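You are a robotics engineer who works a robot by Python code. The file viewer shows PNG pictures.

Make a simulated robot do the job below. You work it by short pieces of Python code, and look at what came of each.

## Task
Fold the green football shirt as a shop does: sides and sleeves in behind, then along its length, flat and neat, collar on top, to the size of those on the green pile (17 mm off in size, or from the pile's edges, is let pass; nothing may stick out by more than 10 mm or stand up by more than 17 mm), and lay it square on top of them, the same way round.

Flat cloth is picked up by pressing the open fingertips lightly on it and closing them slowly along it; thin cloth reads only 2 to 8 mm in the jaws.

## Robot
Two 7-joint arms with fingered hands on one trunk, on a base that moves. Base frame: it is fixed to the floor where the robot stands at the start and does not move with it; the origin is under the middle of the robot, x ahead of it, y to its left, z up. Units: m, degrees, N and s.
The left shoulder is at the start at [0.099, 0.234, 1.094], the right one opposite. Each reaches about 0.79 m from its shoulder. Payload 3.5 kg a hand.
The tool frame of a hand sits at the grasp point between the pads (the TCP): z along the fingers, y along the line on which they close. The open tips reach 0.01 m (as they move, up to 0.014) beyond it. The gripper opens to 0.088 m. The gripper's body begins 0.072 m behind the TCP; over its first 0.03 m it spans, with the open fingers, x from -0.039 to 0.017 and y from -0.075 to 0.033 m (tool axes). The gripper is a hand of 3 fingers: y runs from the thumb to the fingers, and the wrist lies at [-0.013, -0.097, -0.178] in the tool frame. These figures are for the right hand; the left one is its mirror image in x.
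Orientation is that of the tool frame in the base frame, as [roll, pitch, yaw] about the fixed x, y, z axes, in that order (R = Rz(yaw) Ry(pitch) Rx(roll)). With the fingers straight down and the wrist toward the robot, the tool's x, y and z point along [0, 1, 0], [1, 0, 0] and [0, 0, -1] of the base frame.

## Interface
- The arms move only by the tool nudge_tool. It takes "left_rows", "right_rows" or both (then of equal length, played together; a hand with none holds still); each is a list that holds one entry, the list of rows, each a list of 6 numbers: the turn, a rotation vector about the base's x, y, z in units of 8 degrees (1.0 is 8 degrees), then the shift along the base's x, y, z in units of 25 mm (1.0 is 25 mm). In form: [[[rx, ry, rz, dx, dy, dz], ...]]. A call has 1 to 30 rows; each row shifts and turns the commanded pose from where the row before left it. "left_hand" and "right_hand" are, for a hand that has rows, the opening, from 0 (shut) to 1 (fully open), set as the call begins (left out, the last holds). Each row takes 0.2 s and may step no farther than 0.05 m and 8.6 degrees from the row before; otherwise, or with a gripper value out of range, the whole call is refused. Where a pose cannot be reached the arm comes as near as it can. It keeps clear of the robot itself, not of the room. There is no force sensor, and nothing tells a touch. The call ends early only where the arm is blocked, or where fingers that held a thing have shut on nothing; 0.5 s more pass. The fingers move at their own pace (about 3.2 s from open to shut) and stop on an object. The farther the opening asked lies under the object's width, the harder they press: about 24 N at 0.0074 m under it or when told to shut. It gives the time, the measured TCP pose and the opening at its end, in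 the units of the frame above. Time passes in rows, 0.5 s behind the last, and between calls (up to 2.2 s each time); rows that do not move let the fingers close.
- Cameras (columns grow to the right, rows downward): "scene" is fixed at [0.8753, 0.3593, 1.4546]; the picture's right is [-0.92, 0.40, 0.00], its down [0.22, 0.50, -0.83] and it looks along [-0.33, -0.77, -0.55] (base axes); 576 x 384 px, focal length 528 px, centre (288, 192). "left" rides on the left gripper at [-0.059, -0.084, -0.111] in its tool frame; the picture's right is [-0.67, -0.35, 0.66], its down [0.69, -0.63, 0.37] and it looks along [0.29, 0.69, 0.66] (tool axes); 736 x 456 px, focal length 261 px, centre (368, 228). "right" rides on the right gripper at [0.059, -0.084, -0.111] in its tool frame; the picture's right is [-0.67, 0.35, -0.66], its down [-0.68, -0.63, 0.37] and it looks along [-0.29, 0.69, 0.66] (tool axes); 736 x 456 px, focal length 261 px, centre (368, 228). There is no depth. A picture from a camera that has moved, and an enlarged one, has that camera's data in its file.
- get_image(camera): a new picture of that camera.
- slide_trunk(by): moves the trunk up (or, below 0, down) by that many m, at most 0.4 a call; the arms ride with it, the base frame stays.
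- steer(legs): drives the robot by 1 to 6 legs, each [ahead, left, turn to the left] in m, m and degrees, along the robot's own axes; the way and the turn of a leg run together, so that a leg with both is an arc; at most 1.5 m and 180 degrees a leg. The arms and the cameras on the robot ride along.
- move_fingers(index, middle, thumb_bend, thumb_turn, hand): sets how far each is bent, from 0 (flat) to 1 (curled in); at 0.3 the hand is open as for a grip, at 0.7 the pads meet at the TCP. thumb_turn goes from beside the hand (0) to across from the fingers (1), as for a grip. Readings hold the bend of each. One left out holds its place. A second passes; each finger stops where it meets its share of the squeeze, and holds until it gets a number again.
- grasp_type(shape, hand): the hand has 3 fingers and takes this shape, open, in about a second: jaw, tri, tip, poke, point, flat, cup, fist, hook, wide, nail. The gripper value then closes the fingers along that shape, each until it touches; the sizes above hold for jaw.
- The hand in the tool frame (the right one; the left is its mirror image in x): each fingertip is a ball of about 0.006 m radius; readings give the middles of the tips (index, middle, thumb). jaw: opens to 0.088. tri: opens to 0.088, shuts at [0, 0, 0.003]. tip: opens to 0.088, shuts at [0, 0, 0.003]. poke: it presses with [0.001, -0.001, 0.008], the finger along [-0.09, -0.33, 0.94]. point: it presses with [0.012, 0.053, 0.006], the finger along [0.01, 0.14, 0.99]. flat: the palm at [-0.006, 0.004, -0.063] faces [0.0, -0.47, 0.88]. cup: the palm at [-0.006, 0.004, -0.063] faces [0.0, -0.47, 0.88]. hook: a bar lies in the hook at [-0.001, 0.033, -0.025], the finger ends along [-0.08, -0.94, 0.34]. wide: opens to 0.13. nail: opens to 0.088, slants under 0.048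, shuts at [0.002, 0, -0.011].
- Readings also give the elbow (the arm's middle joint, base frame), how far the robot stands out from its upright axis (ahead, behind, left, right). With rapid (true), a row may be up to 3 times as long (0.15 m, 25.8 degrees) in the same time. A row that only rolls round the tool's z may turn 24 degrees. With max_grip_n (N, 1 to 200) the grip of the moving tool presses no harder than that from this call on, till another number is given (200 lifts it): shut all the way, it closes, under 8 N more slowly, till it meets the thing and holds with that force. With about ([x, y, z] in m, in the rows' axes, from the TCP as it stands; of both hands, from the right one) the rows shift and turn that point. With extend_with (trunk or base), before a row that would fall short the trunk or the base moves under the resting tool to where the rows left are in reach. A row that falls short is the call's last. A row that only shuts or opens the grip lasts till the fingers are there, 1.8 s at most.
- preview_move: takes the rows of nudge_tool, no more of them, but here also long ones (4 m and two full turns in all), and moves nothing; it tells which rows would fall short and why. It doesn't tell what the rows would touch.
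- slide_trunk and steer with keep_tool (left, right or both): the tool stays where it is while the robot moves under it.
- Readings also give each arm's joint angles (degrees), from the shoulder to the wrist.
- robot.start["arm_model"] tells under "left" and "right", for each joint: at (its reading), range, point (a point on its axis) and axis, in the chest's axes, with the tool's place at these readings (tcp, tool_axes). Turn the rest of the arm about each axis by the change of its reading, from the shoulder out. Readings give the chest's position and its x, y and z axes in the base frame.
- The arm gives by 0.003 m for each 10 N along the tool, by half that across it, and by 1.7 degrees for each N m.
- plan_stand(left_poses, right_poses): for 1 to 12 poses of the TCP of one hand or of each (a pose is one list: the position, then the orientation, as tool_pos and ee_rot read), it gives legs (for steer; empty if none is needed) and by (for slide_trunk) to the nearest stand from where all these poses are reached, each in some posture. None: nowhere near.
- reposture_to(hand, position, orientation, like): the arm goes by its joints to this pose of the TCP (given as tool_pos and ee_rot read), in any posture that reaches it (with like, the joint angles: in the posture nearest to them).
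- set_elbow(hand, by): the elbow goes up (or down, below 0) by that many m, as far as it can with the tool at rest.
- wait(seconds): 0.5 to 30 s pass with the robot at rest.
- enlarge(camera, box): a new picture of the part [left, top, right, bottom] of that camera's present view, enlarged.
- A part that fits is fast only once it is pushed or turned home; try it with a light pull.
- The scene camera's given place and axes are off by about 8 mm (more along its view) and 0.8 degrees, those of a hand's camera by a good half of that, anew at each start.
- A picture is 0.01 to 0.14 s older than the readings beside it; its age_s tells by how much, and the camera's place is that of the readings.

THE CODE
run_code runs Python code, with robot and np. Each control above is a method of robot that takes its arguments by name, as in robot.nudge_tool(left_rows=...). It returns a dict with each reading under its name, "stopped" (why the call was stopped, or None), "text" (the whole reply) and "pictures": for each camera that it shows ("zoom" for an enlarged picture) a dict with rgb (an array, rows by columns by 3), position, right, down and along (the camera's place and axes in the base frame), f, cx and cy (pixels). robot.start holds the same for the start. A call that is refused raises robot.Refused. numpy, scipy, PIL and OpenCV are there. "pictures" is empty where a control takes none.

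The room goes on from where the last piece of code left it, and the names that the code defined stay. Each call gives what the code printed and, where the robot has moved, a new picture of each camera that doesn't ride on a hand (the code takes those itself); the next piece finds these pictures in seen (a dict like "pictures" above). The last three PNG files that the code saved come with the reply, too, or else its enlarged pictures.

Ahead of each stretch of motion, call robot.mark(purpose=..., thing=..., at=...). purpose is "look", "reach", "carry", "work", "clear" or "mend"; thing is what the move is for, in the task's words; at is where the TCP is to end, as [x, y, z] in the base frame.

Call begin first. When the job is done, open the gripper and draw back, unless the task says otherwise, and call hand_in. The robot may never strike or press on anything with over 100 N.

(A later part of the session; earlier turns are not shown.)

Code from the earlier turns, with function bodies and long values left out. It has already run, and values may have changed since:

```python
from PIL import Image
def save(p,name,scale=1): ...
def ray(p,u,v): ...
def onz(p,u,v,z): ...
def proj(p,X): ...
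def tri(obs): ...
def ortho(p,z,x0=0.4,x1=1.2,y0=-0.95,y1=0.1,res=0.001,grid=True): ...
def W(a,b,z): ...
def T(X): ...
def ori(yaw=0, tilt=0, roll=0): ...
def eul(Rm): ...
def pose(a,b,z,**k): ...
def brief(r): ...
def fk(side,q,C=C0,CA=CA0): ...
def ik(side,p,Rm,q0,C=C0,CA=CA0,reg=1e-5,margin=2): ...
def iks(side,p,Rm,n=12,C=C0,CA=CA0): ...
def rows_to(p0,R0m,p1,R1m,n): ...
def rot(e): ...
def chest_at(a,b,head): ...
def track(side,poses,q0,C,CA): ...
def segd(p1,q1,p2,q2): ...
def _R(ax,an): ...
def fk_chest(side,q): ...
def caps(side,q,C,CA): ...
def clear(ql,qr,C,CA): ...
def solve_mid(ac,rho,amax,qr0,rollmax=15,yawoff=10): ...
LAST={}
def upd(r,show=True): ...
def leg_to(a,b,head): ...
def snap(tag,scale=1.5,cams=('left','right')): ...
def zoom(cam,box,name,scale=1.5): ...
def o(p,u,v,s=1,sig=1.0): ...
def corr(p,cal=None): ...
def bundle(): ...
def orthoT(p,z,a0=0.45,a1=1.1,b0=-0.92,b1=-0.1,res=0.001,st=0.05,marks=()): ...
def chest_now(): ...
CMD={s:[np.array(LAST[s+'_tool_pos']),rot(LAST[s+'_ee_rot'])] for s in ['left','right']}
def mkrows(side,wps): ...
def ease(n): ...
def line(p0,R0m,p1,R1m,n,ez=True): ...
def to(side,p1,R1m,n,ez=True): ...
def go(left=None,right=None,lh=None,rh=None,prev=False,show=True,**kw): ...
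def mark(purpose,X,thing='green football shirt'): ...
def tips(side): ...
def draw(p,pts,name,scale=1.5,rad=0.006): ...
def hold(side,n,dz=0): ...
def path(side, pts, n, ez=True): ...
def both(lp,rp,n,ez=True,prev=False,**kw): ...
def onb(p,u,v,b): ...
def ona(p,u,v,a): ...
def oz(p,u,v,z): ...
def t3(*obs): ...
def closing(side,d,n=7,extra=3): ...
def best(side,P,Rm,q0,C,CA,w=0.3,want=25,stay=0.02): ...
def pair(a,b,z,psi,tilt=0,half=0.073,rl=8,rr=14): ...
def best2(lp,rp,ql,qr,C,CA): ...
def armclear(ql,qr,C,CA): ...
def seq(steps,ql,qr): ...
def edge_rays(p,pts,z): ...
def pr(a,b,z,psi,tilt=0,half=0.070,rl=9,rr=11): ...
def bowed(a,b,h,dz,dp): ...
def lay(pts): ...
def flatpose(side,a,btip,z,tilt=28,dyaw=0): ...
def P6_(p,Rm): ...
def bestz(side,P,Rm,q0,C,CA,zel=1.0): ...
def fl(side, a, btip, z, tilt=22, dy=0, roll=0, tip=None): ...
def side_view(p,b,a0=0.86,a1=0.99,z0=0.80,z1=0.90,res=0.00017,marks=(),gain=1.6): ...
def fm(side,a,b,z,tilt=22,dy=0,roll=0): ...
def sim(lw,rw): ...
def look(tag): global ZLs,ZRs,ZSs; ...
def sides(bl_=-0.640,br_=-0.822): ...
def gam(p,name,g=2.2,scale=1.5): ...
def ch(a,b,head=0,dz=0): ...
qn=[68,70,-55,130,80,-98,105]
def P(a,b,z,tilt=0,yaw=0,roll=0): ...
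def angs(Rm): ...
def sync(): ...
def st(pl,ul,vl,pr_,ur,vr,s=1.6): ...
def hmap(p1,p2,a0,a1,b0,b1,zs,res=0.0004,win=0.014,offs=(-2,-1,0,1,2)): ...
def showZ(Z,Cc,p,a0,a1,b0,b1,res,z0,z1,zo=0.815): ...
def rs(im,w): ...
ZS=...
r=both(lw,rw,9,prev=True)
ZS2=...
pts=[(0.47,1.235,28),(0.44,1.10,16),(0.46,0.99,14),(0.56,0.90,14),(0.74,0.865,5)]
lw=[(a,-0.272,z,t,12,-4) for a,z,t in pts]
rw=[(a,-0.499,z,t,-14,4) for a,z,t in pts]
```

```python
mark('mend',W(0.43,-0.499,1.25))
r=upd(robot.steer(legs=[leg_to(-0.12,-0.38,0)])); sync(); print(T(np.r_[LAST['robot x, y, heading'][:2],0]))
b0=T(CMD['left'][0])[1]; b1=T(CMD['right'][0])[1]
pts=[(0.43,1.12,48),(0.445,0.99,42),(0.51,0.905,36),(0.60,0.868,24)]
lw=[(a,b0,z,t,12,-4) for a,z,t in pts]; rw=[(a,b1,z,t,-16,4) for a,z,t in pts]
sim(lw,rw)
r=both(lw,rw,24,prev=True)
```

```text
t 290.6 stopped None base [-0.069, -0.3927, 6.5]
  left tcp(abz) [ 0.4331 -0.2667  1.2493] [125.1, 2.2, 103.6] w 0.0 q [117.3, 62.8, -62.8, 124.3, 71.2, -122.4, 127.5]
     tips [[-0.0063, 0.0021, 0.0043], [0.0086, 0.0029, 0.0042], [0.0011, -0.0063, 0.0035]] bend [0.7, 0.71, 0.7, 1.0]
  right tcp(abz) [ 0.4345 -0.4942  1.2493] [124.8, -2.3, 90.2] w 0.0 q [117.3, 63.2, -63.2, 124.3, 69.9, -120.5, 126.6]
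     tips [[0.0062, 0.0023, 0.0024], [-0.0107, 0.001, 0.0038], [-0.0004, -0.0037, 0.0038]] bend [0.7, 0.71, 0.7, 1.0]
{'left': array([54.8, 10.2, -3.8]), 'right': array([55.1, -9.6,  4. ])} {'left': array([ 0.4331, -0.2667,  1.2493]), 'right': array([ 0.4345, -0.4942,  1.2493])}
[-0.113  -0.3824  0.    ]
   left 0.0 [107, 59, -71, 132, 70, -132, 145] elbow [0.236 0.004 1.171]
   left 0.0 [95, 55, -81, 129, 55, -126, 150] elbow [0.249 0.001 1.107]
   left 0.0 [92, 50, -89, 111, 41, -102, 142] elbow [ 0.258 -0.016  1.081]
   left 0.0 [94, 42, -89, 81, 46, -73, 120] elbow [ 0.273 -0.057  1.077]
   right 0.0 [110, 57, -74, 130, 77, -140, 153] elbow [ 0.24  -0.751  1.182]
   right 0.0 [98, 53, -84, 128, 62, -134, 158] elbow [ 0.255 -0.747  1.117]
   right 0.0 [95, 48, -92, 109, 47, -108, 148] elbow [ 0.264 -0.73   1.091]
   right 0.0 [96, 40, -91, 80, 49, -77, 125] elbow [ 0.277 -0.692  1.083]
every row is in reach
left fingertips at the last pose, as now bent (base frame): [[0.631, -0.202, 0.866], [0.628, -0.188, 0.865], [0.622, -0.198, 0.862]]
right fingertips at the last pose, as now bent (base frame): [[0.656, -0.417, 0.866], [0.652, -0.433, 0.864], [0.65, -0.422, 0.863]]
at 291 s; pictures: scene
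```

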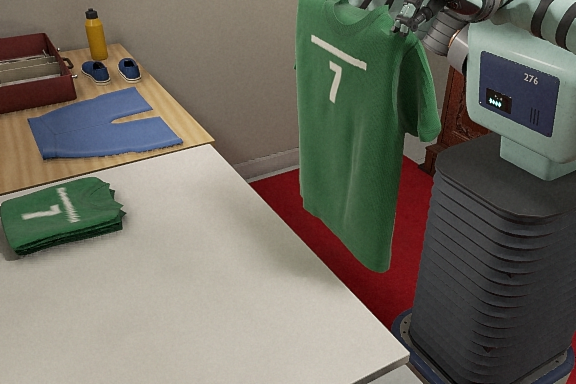

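```python
pts=[(0.413,1.21,52),(0.42,1.08,46),(0.448,0.98,42),(0.51,0.905,36),(0.60,0.868,24)]
lw=[(a,-0.269,z,t,12,-4) for a,z,t in pts]; rw=[(a,-0.497,z,t,-14,4) for a,z,t in pts]
r=both(lw,rw,24,prev=True)
if 'every row is in reach' in r['text']:
    mark('mend',W(*rw[-1][:3]))
    both(lw,rw,24)
    S=snap('y6',1.3)
    ZS=zoom('scene',[130,150,430,370],'zs_ov.png',1.8)
```

```text
every row is in reach
left fingertips at the last pose, as now bent (base frame): [[0.632, -0.205, 0.866], [0.628, -0.19, 0.865], [0.623, -0.2, 0.862]]
right fingertips at the last pose, as now bent (base frame): [[0.656, -0.42, 0.866], [0.653, -0.435, 0.864], [0.65, -0.425, 0.863]]
t 299.5 stopped None base [-0.0689, -0.3927, 6.5]
  left tcp(abz) [ 0.599  -0.2689  0.8683] [155.9, 3.7, 107.0] w 0.0 q [96.5, 42.0, -92.8, 82.4, 46.6, -72.7, 123.7]
     tips [[-0.0063, 0.0021, 0.0043], [0.0086, 0.0029, 0.0042], [0.0011, -0.0063, 0.0035]] bend [0.7, 0.71, 0.7, 1.0]
  right tcp(abz) [ 0.6004 -0.4969  0.8682] [155.9, -3.8, 83.9] w 0.0 q [96.7, 41.4, -93.1, 81.6, 47.9, -74.6, 125.1]
     tips [[0.0062, 0.0023, 0.0024], [-0.0107, 0.001, 0.0038], [0.0002, -0.004, 0.0035]] bend [0.7, 0.71, 0.7, 1.0]
   left measured - commanded (mm) [-1.   0.1  0.3] deg [-0.  -0.1  0.1]
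   right measured - commanded (mm) [0.4 0.1 0.2] deg [ 0.1 -0.1 -0.2]
at 301 s; pictures: scene, left_y6.png, right_y6.png, zs_ov.png
```

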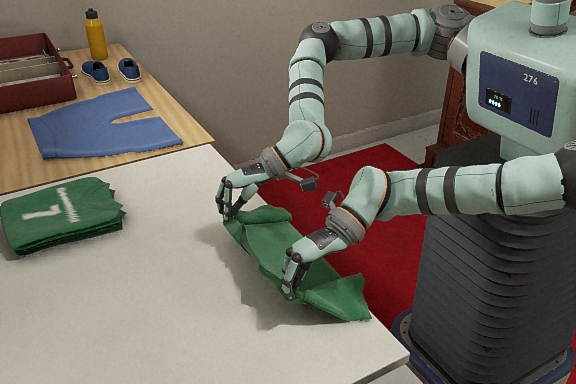

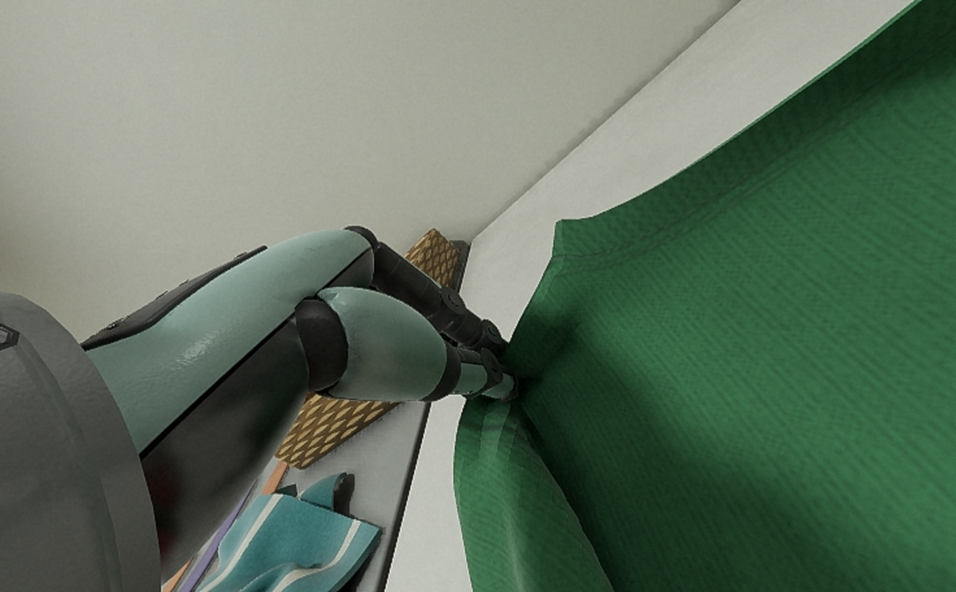

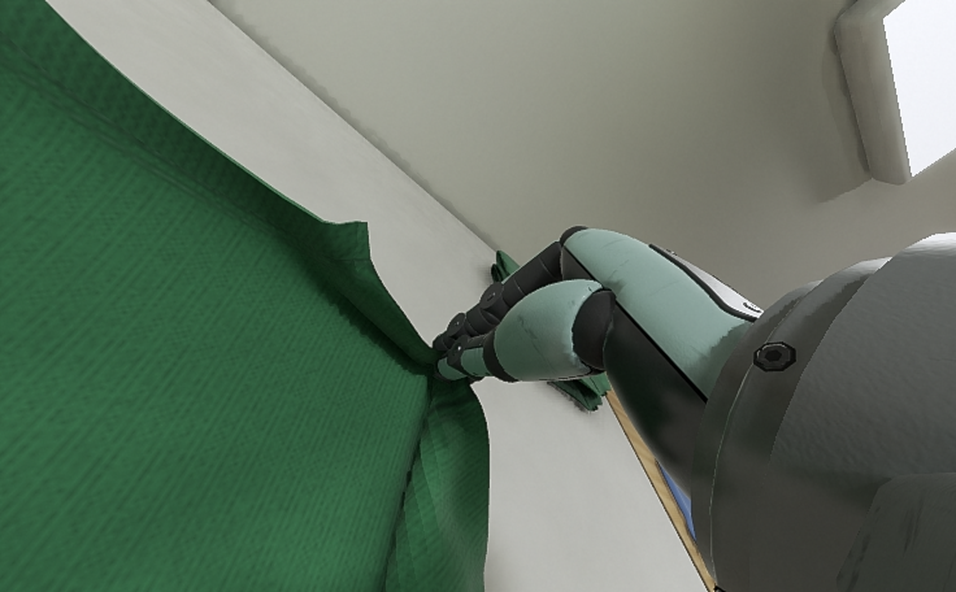

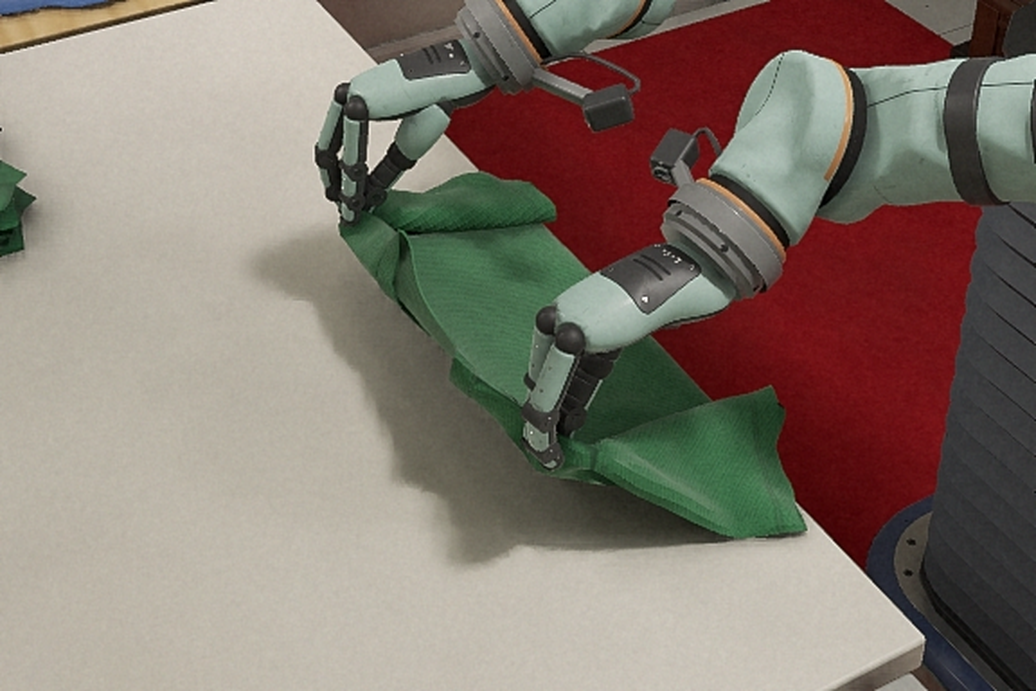

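```python
mark('mend',W(0.875,-0.497,0.868))
r=upd(robot.steer(legs=[leg_to(0.165,-0.3824,0)])); sync(); print(T(np.r_[LAST['robot x, y, heading'][:2],0]))
S=snap('y7',1.3)
ZS=zoom('scene',[20,170,380,384],'zs_ov.png',1.8)
```

```text
t 303.5 stopped None base [0.1981, -0.3577, 6.2]
  left tcp(abz) [ 0.8723 -0.2722  0.8687] [155.9, 3.7, 106.8] w 0.0 q [96.5, 42.0, -92.8, 82.4, 46.6, -72.7, 123.7]
     tips [[-0.0063, 0.0021, 0.0043], [0.0086, 0.0029, 0.0042], [0.0011, -0.0063, 0.0035]] bend [0.7, 0.71, 0.7, 1.0]
  right tcp(abz) [ 0.8722 -0.5     0.8685] [155.9, -3.7, 83.7] w 0.0 q [96.7, 41.5, -93.1, 81.8, 47.8, -74.7, 125.3]
     tips [[0.0062, 0.0023, 0.0024], [-0.0107, 0.001, 0.0038], [0.0002, -0.004, 0.0035]] bend [0.7, 0.71, 0.7, 1.0]
{'left': array([24. , 12. , -4.1]), 'right': array([ 24. , -14.5,   4.1])} {'left': array([ 0.8723, -0.2722,  0.8687]), 'right': array([ 0.8722, -0.5   ,  0.8685])}
[ 0.1563 -0.3778  0.    ]
at 304 s; pictures: scene, left_y7.png, right_y7.png, zs_ov.png
```

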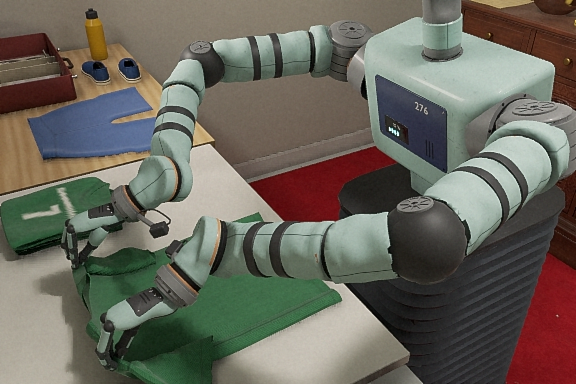

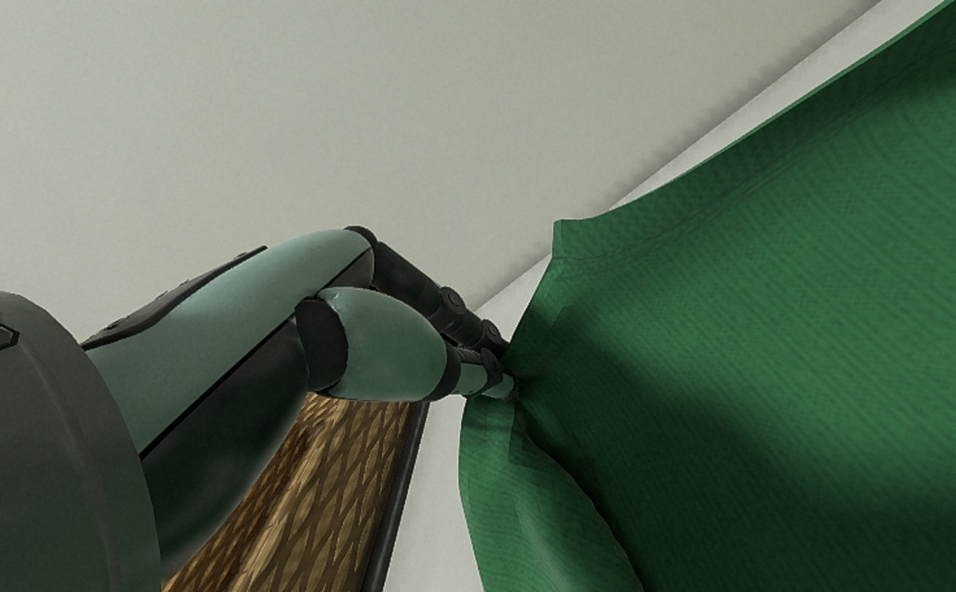

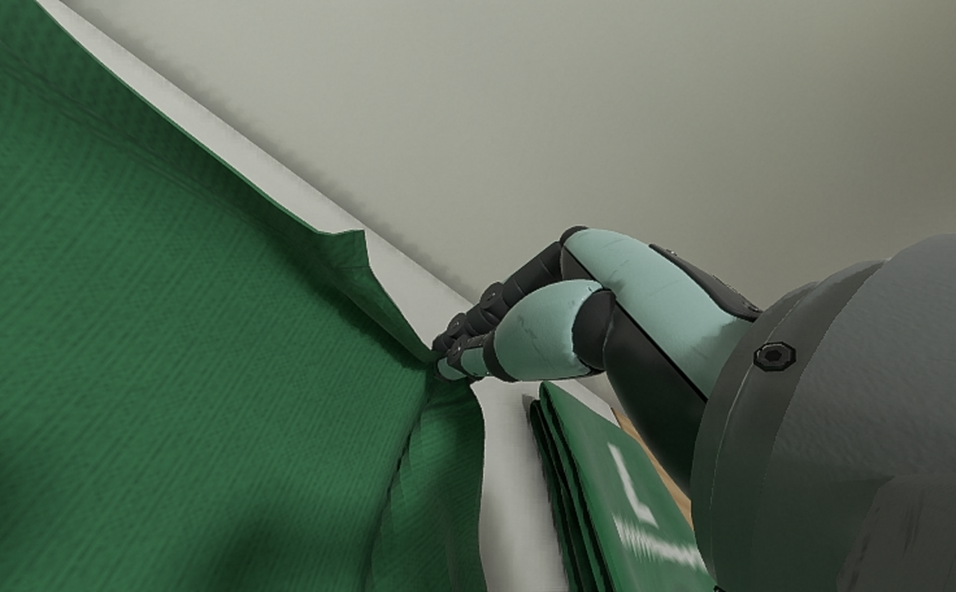

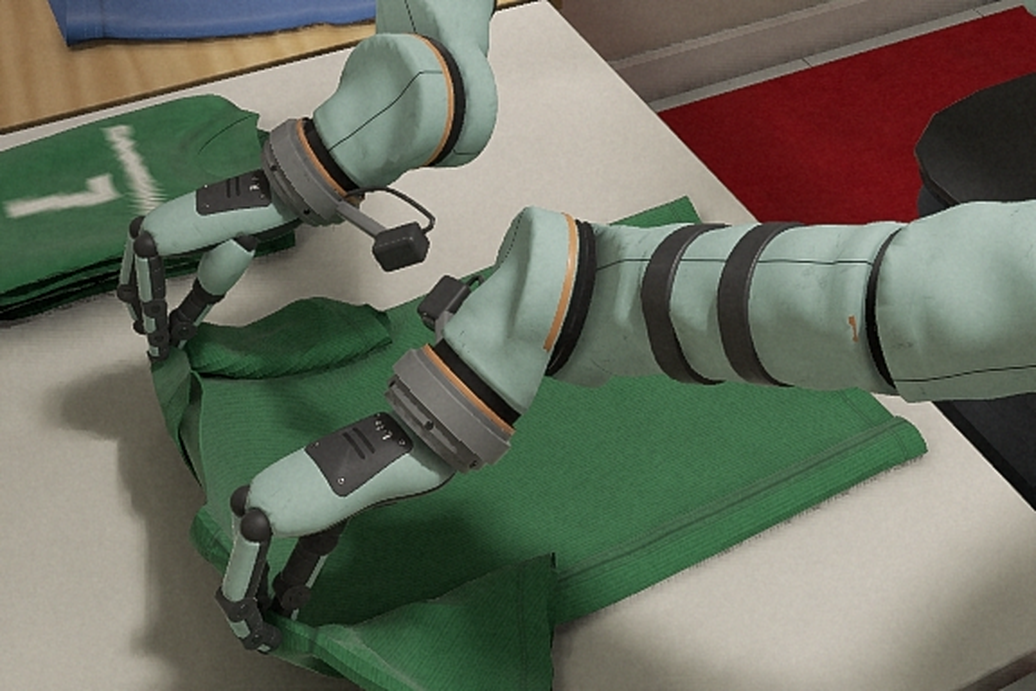

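```python
print('hem',np.round(oz(ZS,927/1.8,452/1.8,0.803),3),np.round(oz(ZS,688/1.8,198/1.8,0.803),3))
lw=[(0.884,-0.271,0.845,8,16,-3),(0.892,-0.271,0.816,-6,18,-2)]; rw=[(0.884,-0.501,0.845,8,-16,3),(0.892,-0.501,0.816,-6,-18,2)]
l2=[(0.905,-0.266,0.824,-2,18,-2)]; r2=[(0.905,-0.506,0.824,-2,-18,2)]
sim(lw+l2,rw+r2)
r=both(lw+l2,rw+r2,10,prev=True)
if 'every row is in reach' in r['text']:
    mark('mend',W(*rw[-1][:3]))
    both(lw,rw,7,show=False)
    mark('clear',W(0.905,-0.506,0.87))
    both(l2,r2,5,lh=0.34,rh=0.34,show=False)
    both([(0.906,-0.266,0.865,2,14,-2),(0.85,-0.262,0.94,-2,5,0),(0.70,-0.255,0.99,-10,0,0)],[(0.906,-0.506,0.865,2,-14,2),(0.85,-0.51,0.94,-2,-5,0),(0.70,-0.515,0.99,-10,0,0)],12)
    S=snap('ov5',1.5)
    ZS=zoom('scene',[20,170,380,384],'zs_ov.png',1.8)
```

```text
hem [ 0.499 -0.26   0.803] [ 0.503 -0.56   0.803]
   left 0.0 [96, 35, -87, 64, 69, -70, 103] elbow [ 0.557 -0.095  1.076]
   left 0.0 [94, 24, -79, 37, 85, -71, 80] elbow [ 0.559 -0.15   1.05 ]
   left 0.0 [94, 24, -80, 37, 81, -69, 81] elbow [ 0.559 -0.151  1.053]
   right 0.0 [96, 36, -88, 65, 69, -69, 102] elbow [ 0.554 -0.674  1.078]
   right 0.0 [93, 24, -79, 37, 85, -71, 79] elbow [ 0.557 -0.618  1.051]
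   right 0.0 [94, 24, -80, 37, 81, -68, 80] elbow [ 0.557 -0.618  1.053]
every row is in reach
left fingertips at the last pose, as now bent (base frame): [[0.935, -0.167, 0.82], [0.929, -0.153, 0.819], [0.925, -0.164, 0.82]]
right fingertips at the last pose, as now bent (base frame): [[0.96, -0.394, 0.821], [0.955, -0.41, 0.82], [0.953, -0.399, 0.821]]
t 310.1 stopped None base [0.1981, -0.3577, 6.2]
  left tcp(abz) [ 0.7011 -0.2547  0.9896] [-170.0, 0.2, 96.5] w 0.0301 q [113.1, 63.3, -84.3, 107.2, 109.0, -89.6, 97.7]
     tips [[-0.005, 0.0208, 0.0033], [0.0093, 0.021, 0.0034], [-0.0003, -0.0224, 0.0026]] bend [0.56, 0.56, 0.56, 1.0]
  right tcp(abz) [ 0.7002 -0.5151  0.9894] [-169.8, 0.0, 96.5] w 0.031 q [113.4, 63.7, -84.9, 107.2, 109.1, -89.0, 96.6]
     tips [[0.0054, 0.0214, 0.0034], [-0.0086, 0.0208, 0.0028], [-0.0006, -0.022, 0.0019]] bend [0.56, 0.57, 0.55, 1.0]
   left measured - commanded (mm) [ 1.1  0.3 -0.4] deg [-0.2 -0.  -0. ]
   right measured - commanded (mm) [ 0.2 -0.1 -0.6] deg [-0.   0.2 -0. ]
at 310 s; pictures: scene, left_ov5.png, right_ov5.png, zs_ov.png
```

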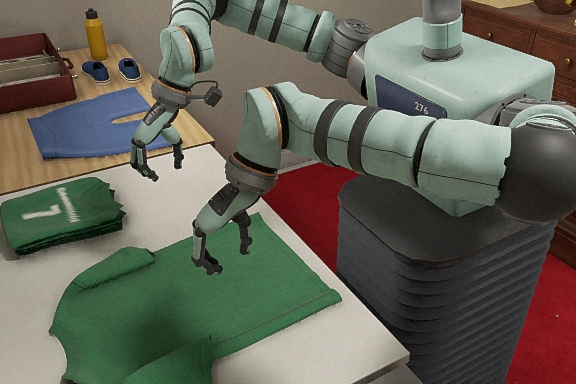

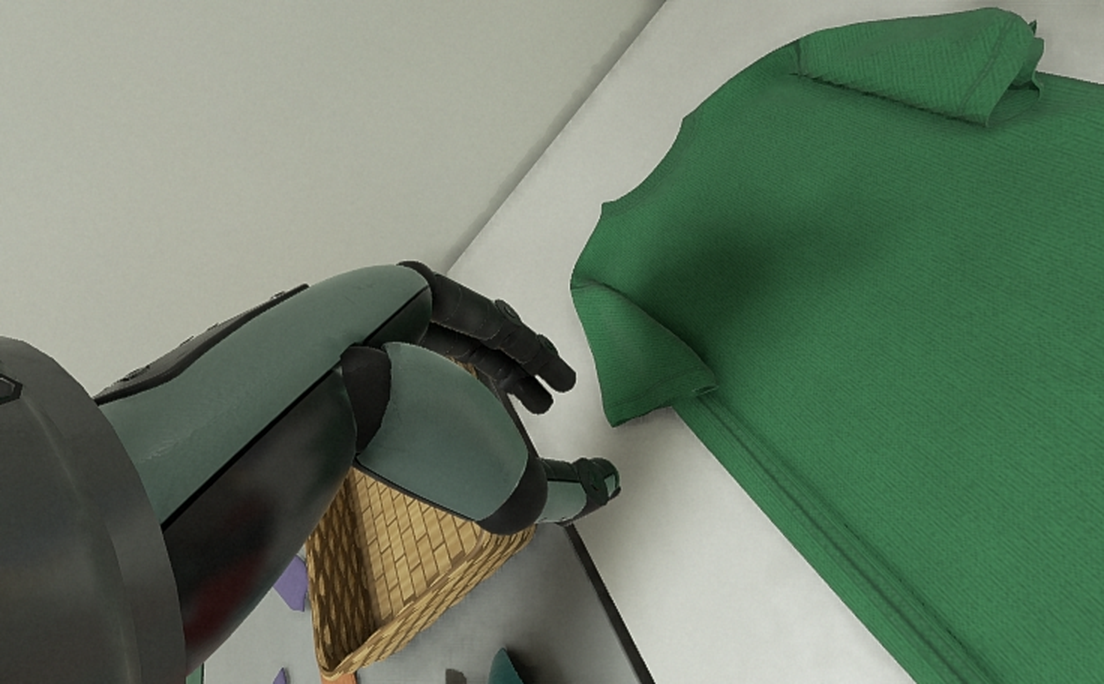

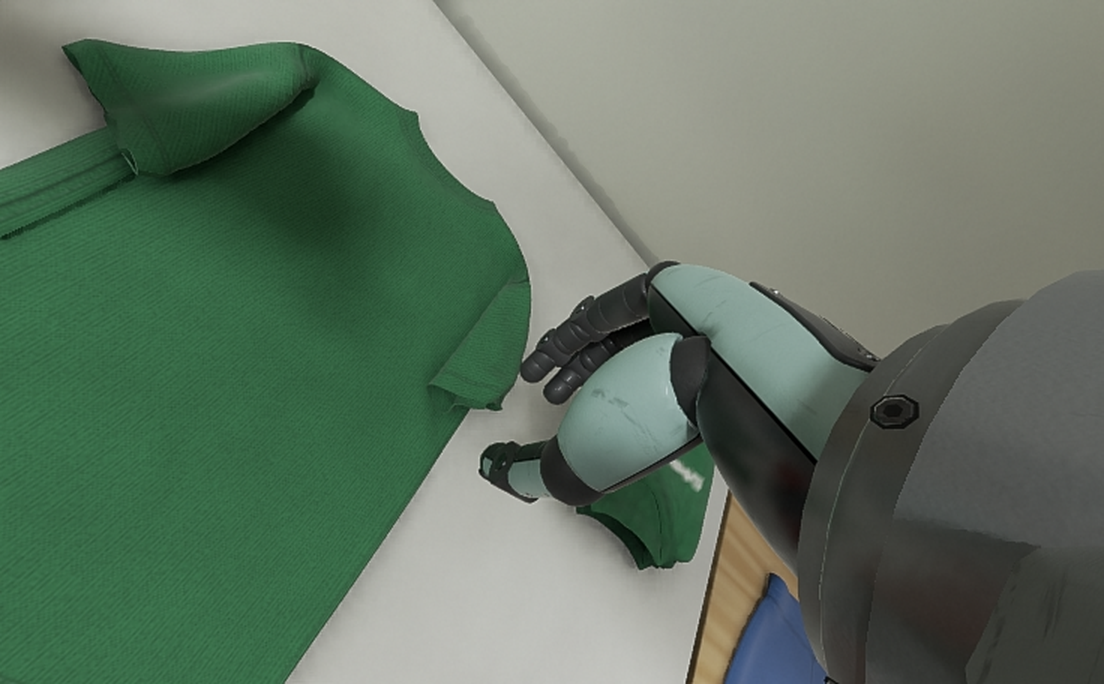

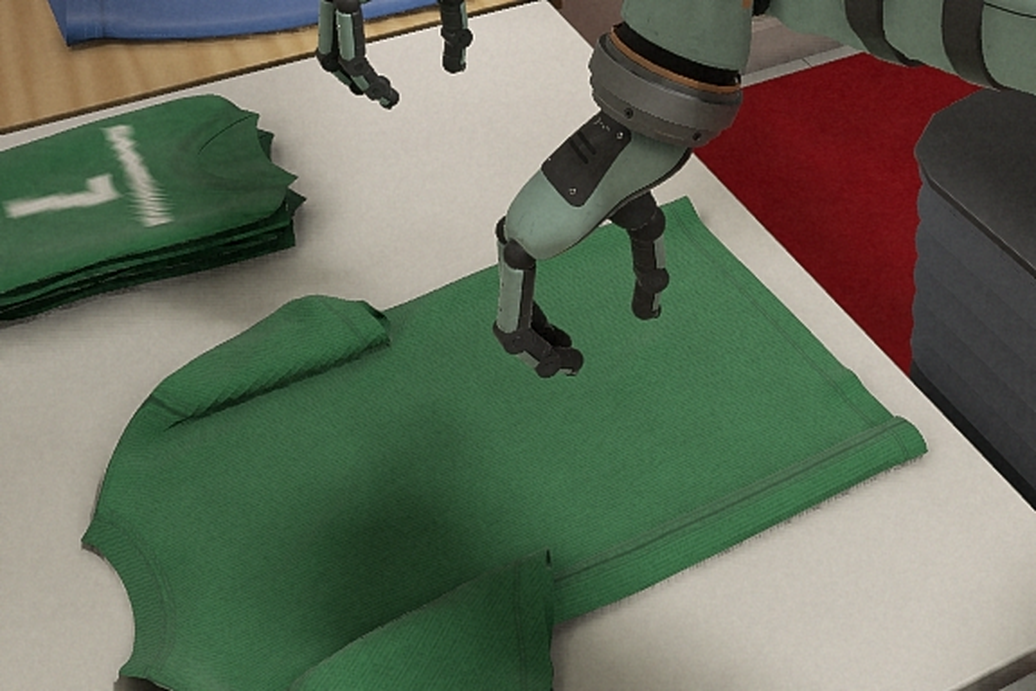

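```python
ZL3=zoom('left',[360,0,736,330],'zl3.png',1.6); ZR3=zoom('right',[0,10,380,300],'zr3.png',1.6)
im=np.hstack([orthoT(p,0.804,0.47,0.97,-0.66,-0.12,0.0008) for p in (S['left'],S['right'])])
im2=orthoT(ZS,0.804,0.47,0.97,-0.66,-0.12,0.0008)
Z,Cc,_=hmap(ZL3,ZR3,0.47,0.97,-0.66,-0.12,np.arange(0.797,0.84,0.001),res=0.0008,win=0.022,offs=(-1,0,1))
Image.fromarray(np.vstack([im,np.hstack([im2,showZ(Z,Cc,ZR3,0.47,0.97,-0.66,-0.12,0.0008,0.797,0.835,zo=0.805)[:,im2.shape[1]:]])])).save('o.png')
print('L collar',st(S['left'],603,204,S['right'],416,113,1.5)); print('R collar',st(S['left'],683,120,S['right'],493,203,1.5))
print('L sleeve top',st(S['left'],613,427,S['right'],63,47,1.5),'L sleeve low',st(S['left'],718,389,S['right'],136,175,1.5))
print('R sleeve inner',st(S['left'],987,125,S['right'],428,385,1.5))
```

```text
L collar (array([ 0.9377, -0.3288,  0.81  ]), [[0.2, 0.2], [0.2, -0.2]])
R collar (array([ 0.9428, -0.434 ,  0.8003]), [[0.2, 0.2], [0.2, -0.2]])
L sleeve top (array([ 0.7603, -0.201 ,  0.801 ]), [[0.2, 0.2], [0.4, -0.2]]) L sleeve low (array([ 0.7256, -0.2874,  0.8122]), [[0.3, 0.3], [0.4, -0.3]])
R sleeve inner (array([ 0.7442, -0.5041,  0.8127]), [[-0.1, -0.1], [-0.1, 0.1]])
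at 310 s; pictures: zl3.png, zr3.png, o.png
```

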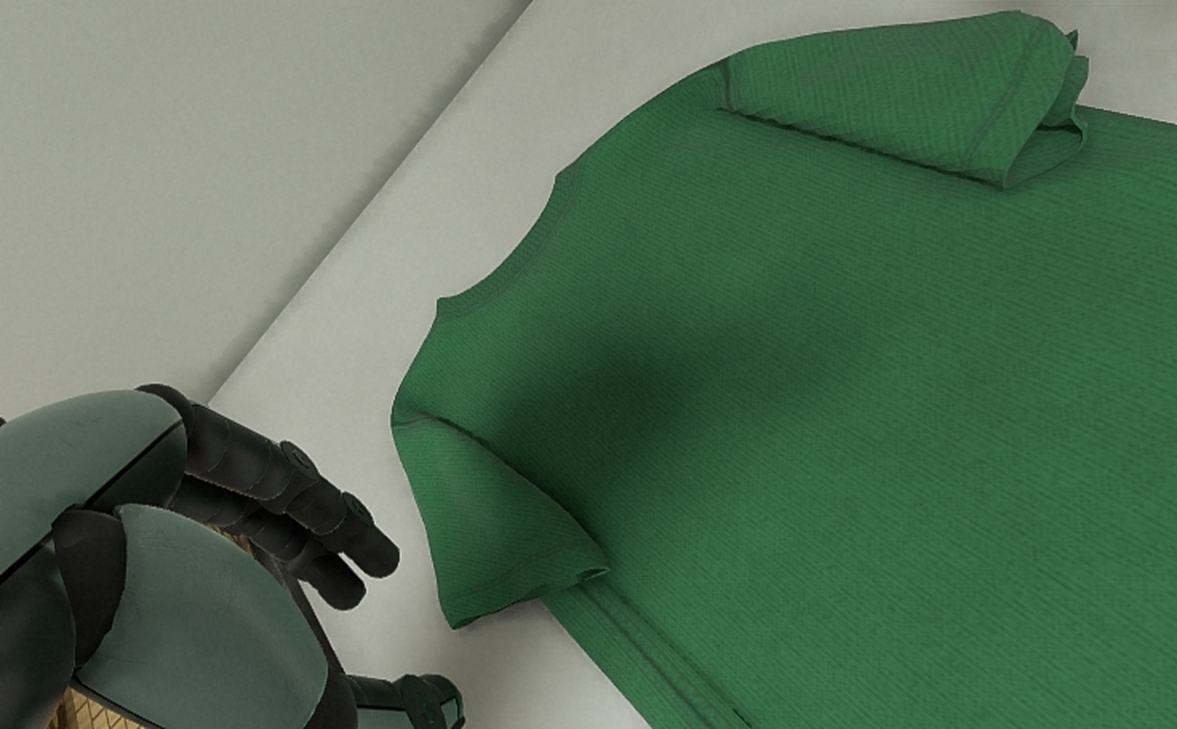

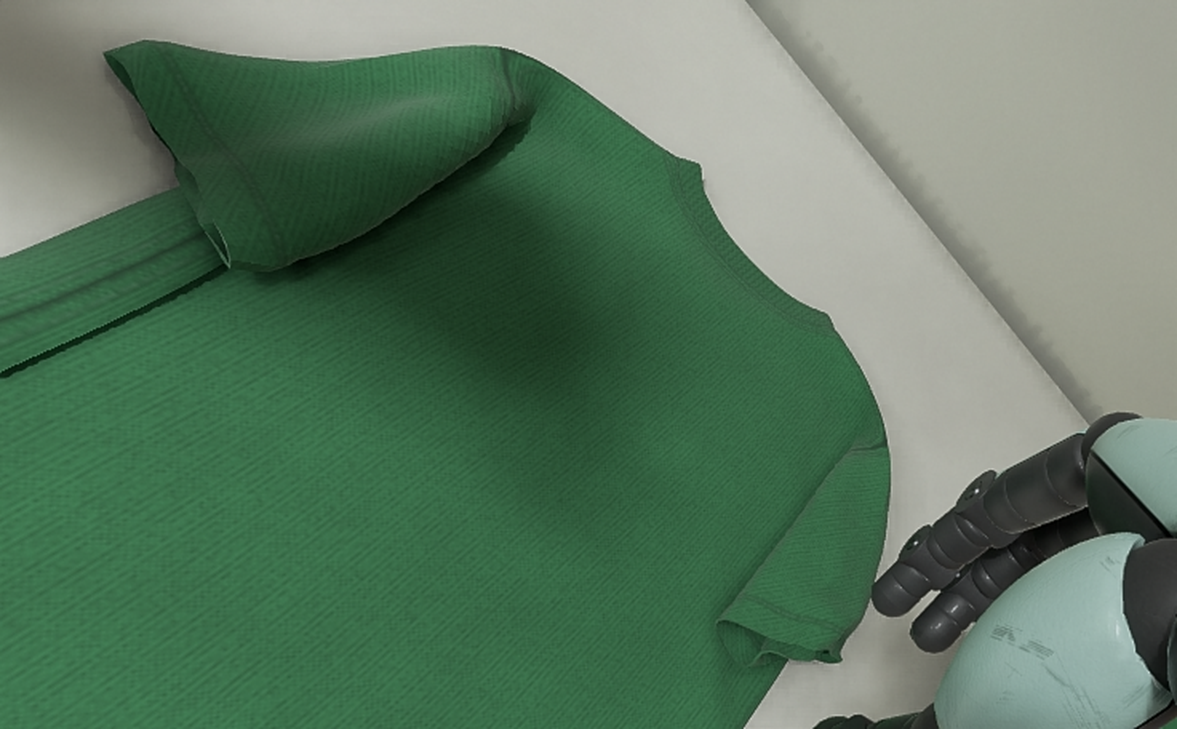

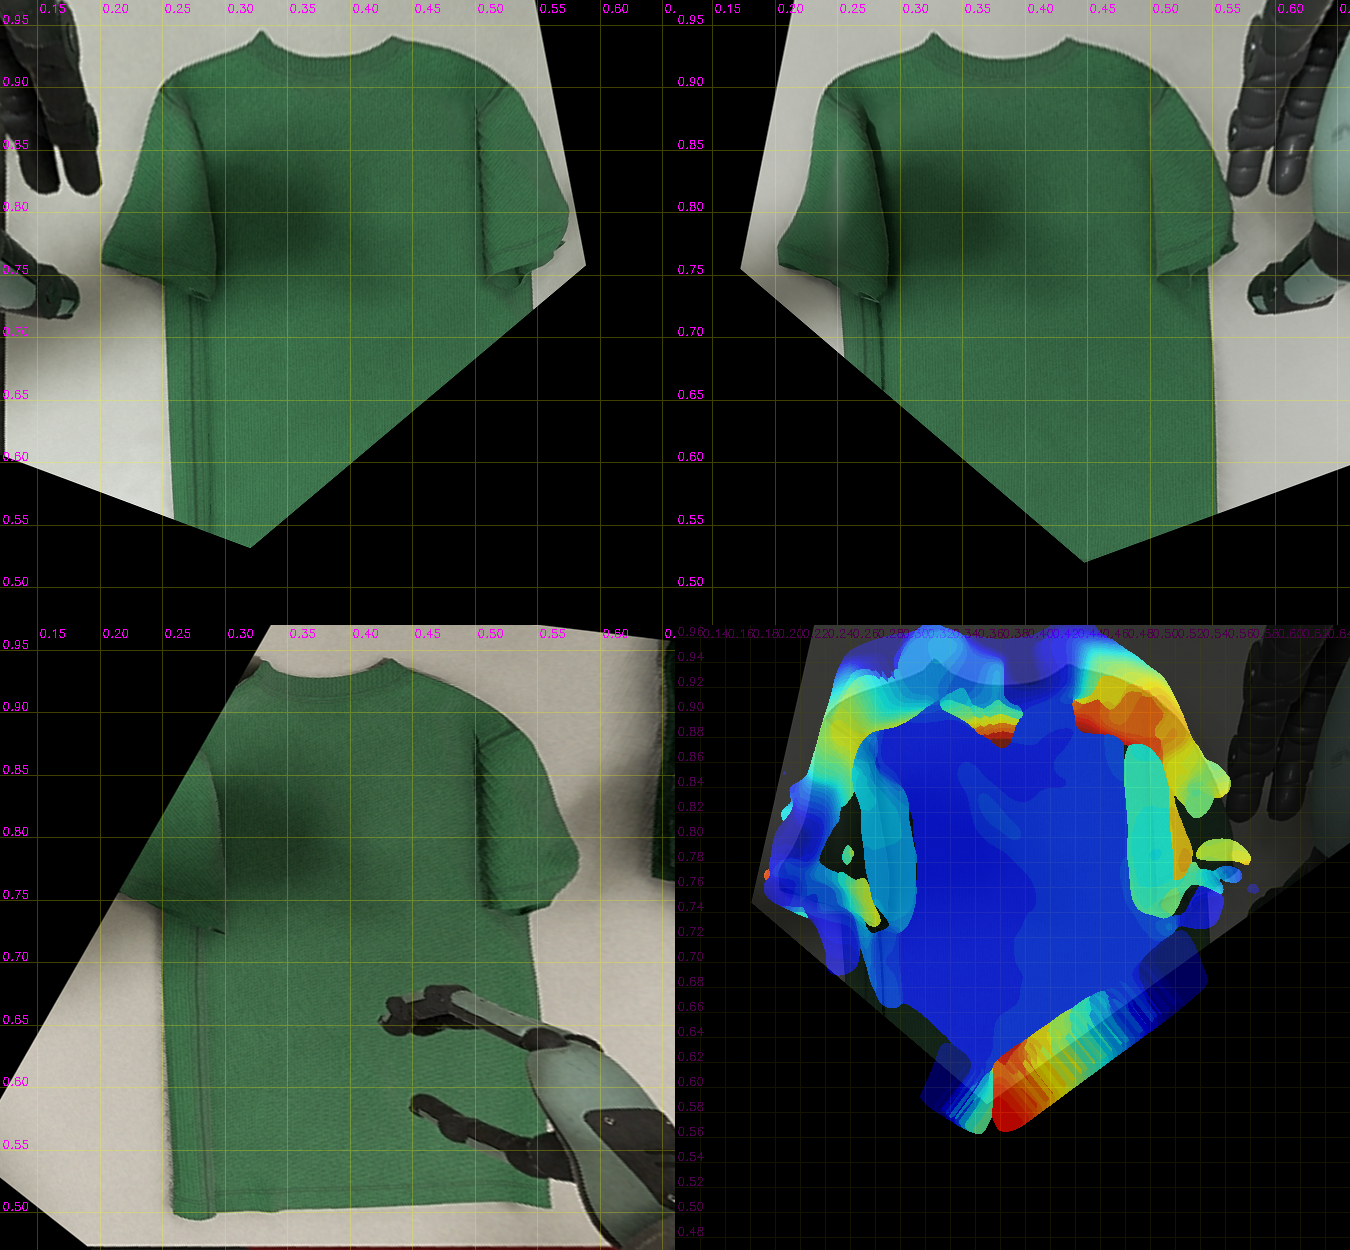

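```python
qL=np.array(LAST['left_joint angles']); qR=np.array(LAST['right_joint angles'])
for base in [(0.2,-0.378,0,0),(0.21,-0.378,0,0),(0.19,-0.33,-10,0)]:
    print(base); c=ch(*base)
    seq([('pick',c,P(0.767,-0.218,0.81,0,-68),P(0.52,-0.28,0.812,0,80)),
         ('top',c,P(0.815,-0.30,0.935,0,-70),P(0.52,-0.32,0.85,0,80)),
         ('end',c,P(0.826,-0.42,0.82,-10,-70),P(0.52,-0.365,0.818,10,80)),
         ('sweep',c,P(0.826,-0.45,0.825,-10,-70),P(0.52,-0.365,0.83,10,80))],qn,qn)
```

```text
(0.2, -0.378, 0, 0)
pick     L 0.000 [69, 58, -59, 89, 112, -61, -15] R 0.000 [85, 30, -81, 122, 69, -65, 55] clear 0.140 elb [0.52 0.05 1.02] [ 0.59 -0.66  1.01]
top      L 0.000 [89, 47, -60, 75, 122, -75, -6] R 0.000 [76, 36, -68, 130, 78, -78, 51] clear 0.190 elb [ 0.57 -0.02  1.08] [ 0.57 -0.7   0.99]
end      L 0.000 [92, 17, -69, 44, 112, -72, -9] R 0.000 [39, 34, -44, 136, 75, -86, 25] clear 0.167 elb [ 0.59 -0.17  1.04] [ 0.44 -0.74  0.85]
sweep    L 0.000 [95, 11, -68, 35, 113, -73, -11] R 0.000 [27, 14, -30, 136, 82, -113, 22] clear 0.144 elb [ 0.59 -0.21  1.05] [ 0.38 -0.66  0.8 ]
(0.21, -0.378, 0, 0)
pick     L 0.000 [67, 59, -58, 92, 111, -61, -13] R 0.000 [83, 29, -81, 123, 68, -68, 57] clear 0.140 elb [0.52 0.06 1.02] [ 0.59 -0.65  1.  ]
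top      L 0.000 [87, 48, -57, 79, 120, -76, -3] R 0.000 [73, 34, -65, 132, 79, -83, 52] clear 0.190 elb [ 0.58 -0.02  1.07] [ 0.57 -0.69  0.97]
end      L 0.000 [91, 19, -69, 50, 111, -72, -5] R 0.000 [41, 36, -47, 137, 72, -83, 27] clear 0.167 elb [ 0.6  -0.16  1.04] [ 0.46 -0.75  0.86]
sweep    L 0.000 [94, 14, -71, 43, 113, -71, -7] R 0.000 [29, 19, -34, 138, 80, -108, 24] clear 0.156 elb [ 0.6  -0.2   1.05] [ 0.4  -0.68  0.8 ]
(0.19, -0.33, -10, 0)
pick     L 0.000 [58, 65, -48, 97, 104, -62, -4] R 0.000 [82, 28, -78, 118, 77, -65, 37] clear 0.140 elb [0.54 0.08 1.01] [ 0.52 -0.66  1.  ]
top      L 0.000 [81, 55, -51, 83, 115, -78, 4] R 0.000 [82, 37, -72, 125, 84, -67, 36] clear 0.190 elb [0.6  0.   1.06] [ 0.51 -0.7   1.02]
end      L 0.000 [86, 26, -61, 53, 104, -75, 1] R 0.000 [57, 44, -59, 129, 81, -64, 15] clear 0.167 elb [ 0.62 -0.14  1.02] [ 0.43 -0.76  0.93]
sweep    L 0.000 [89, 20, -61, 46, 104, -75, 0] R 0.000 [47, 35, -45, 130, 86, -82, 15] clear 0.163 elb [ 0.62 -0.18  1.03] [ 0.4  -0.73  0.88]
at 310 s; pictures: none, as the robot has not moved
```

```python
lw=[(0.74,-0.225,0.92,-3,-35,0),(0.767,-0.217,0.85,0,-68,0),(0.767,-0.217,0.81,0,-68,0),(0.815,-0.30,0.935,0,-70,0),(0.826,-0.42,0.82,-8,-68,0),(0.826,-0.45,0.825,-6,-66,0)]
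rw=[(0.60,-0.42,0.93,-3,45,0),(0.52,-0.28,0.86,0,82,0),(0.52,-0.28,0.812,0,82,0),(0.52,-0.32,0.85,0,82,0),(0.52,-0.365,0.818,8,82,0),(0.52,-0.365,0.83,8,82,0)]
sim(lw,rw)
r=both(lw,rw,30,prev=True)
```

```text
left 0.0 [93, 67, -75, 101, 99, -63, 41] elbow [0.486 0.05  1.124]
   left 0.0 [76, 56, -60, 79, 121, -67, -18] elbow [0.5  0.03 1.04]
   left 0.0 [73, 54, -60, 77, 118, -64, -22] elbow [0.498 0.025 1.019]
   left 0.0 [92, 42, -61, 60, 126, -78, -15] elbow [ 0.548 -0.059  1.082]
   left 0.0027 [98, 5, -68, 12, 124, -72, -29] elbow [ 0.541 -0.25   1.05 ]
   left 0.0054 [99, 3, -72, 11, 126, -68, -26] elbow [ 0.536 -0.262  1.052]
   right 0.0 [101, 60, -77, 127, 90, -70, 71] elbow [ 0.51  -0.774  1.143]
   right 0.0 [94, 33, -80, 117, 83, -59, 43] elbow [ 0.555 -0.661  1.069]
   right 0.0 [88, 31, -82, 114, 75, -57, 42] elbow [ 0.551 -0.66   1.033]
   right 0.0 [91, 40, -80, 122, 81, -57, 41] elbow [ 0.546 -0.701  1.065]
   right 0.0 [78, 51, -79, 128, 69, -46, 31] elbow [ 0.509 -0.77   1.026]
   right 0.0 [80, 52, -79, 129, 71, -46, 32] elbow [ 0.511 -0.77   1.035]
left hand would fall short: row 28, 30 (row 28: the arm is stretched; short by 0.009 m and 0.0 degrees; the last pose is in reach with the trunk moved by -0.1 m; with extend_with the robot looks for a place from which the rows are in reach)
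left fingertips at the last pose, as now bent (base frame): [[0.879, -0.374, 0.819], [0.891, -0.367, 0.819], [0.861, -0.335, 0.824]]
right fingertips at the last pose, as now bent (base frame): [[0.554, -0.283, 0.83], [0.568, -0.283, 0.83], [0.558, -0.325, 0.825]]
at 310 s; pictures: scene
```

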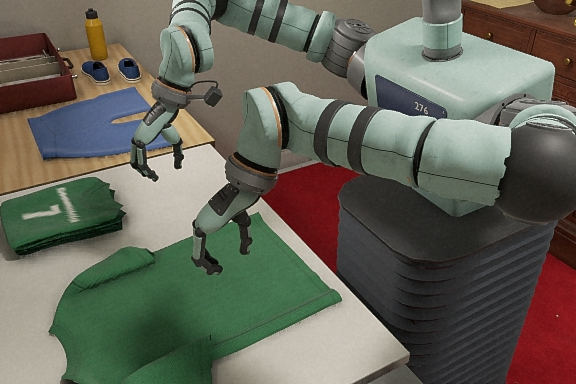

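```python
mark('reach',W(0.767,-0.217,0.81))
r=upd(robot.steer(legs=[leg_to(0.192,-0.378,0)]),False); upd(robot.wait(seconds=0.5),False); sync(); print(T(np.r_[LAST['robot x, y, heading'][:2],0]),LAST['robot x, y, heading'])
r=both(lw,rw,30,prev=True)
if 'every row is in reach' in r['text']:
    both(lw[:2],rw[:2],15,lh=0.30,rh=0.33)
    print(LAST['left_elbow'],LAST['right_elbow'])
    for s in ['left','right']: print(s,[np.round(T(t),4) for t in tips(s)])
    S=snap('f1',1.5)
    ZS=zoom('scene',[200,240,380,360],'zs_ov.png',1.8)
```

```text
{'left': array([-10. ,   0.3,  -0.2]), 'right': array([-10.2,   0.2,  -0. ])} {'left': array([ 0.7362, -0.2528,  0.9899]), 'right': array([ 0.7374, -0.5129,  0.9898])}
[ 0.1986 -0.3821  0.    ] [0.2406, -0.3572, 6.4]
every row is in reach
left fingertips at the last pose, as now bent (base frame): [[0.878, -0.374, 0.82], [0.891, -0.367, 0.82], [0.861, -0.335, 0.824]]
right fingertips at the last pose, as now bent (base frame): [[0.553, -0.282, 0.83], [0.567, -0.283, 0.83], [0.557, -0.325, 0.825]]
t 316.3 stopped None base [0.2406, -0.3572, 6.4]
  left tcp(abz) [ 0.768  -0.2174  0.8495] [179.8, 0.2, 28.7] w 0.0269 q [77.9, 63.1, -66.7, 90.7, 119.6, -58.7, -15.5]
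     tips [[-0.0041, 0.0191, 0.0024], [0.0096, 0.0186, 0.003], [0.0, -0.0195, 0.0012]] bend [0.58, 0.58, 0.58, 1.0]
  right tcp(abz) [ 0.5204 -0.2795  0.8602] [-179.9, 0.1, 178.4] w 0.0304 q [95.1, 31.8, -81.0, 123.1, 77.0, -62.1, 54.5]
     tips [[0.0054, 0.0214, 0.0034], [-0.0086, 0.0208, 0.0028], [-0.0007, -0.0215, 0.002]] bend [0.56, 0.57, 0.56, 1.0]
   left measured - commanded (mm) [ 1.  -0.4 -0.5] deg [-0.3  0.1  0.2]
   right measured - commanded (mm) [0.4 0.5 0.2] deg [-0.1 -0.1 -0.1]
[0.508, 0.113, 1.06] [0.663, -0.581, 1.07]
left [array([ 0.7714, -0.2367,  0.8472]), array([ 0.7839, -0.231 ,  0.8465]), array([ 0.7607, -0.1994,  0.8482])]
right [array([ 0.5181, -0.2576,  0.8568]), array([ 0.5319, -0.2601,  0.8574]), array([ 0.5181, -0.3009,  0.8582])]
at 316 s; pictures: scene, left_f1.png, right_f1.png, zs_ov.png
```

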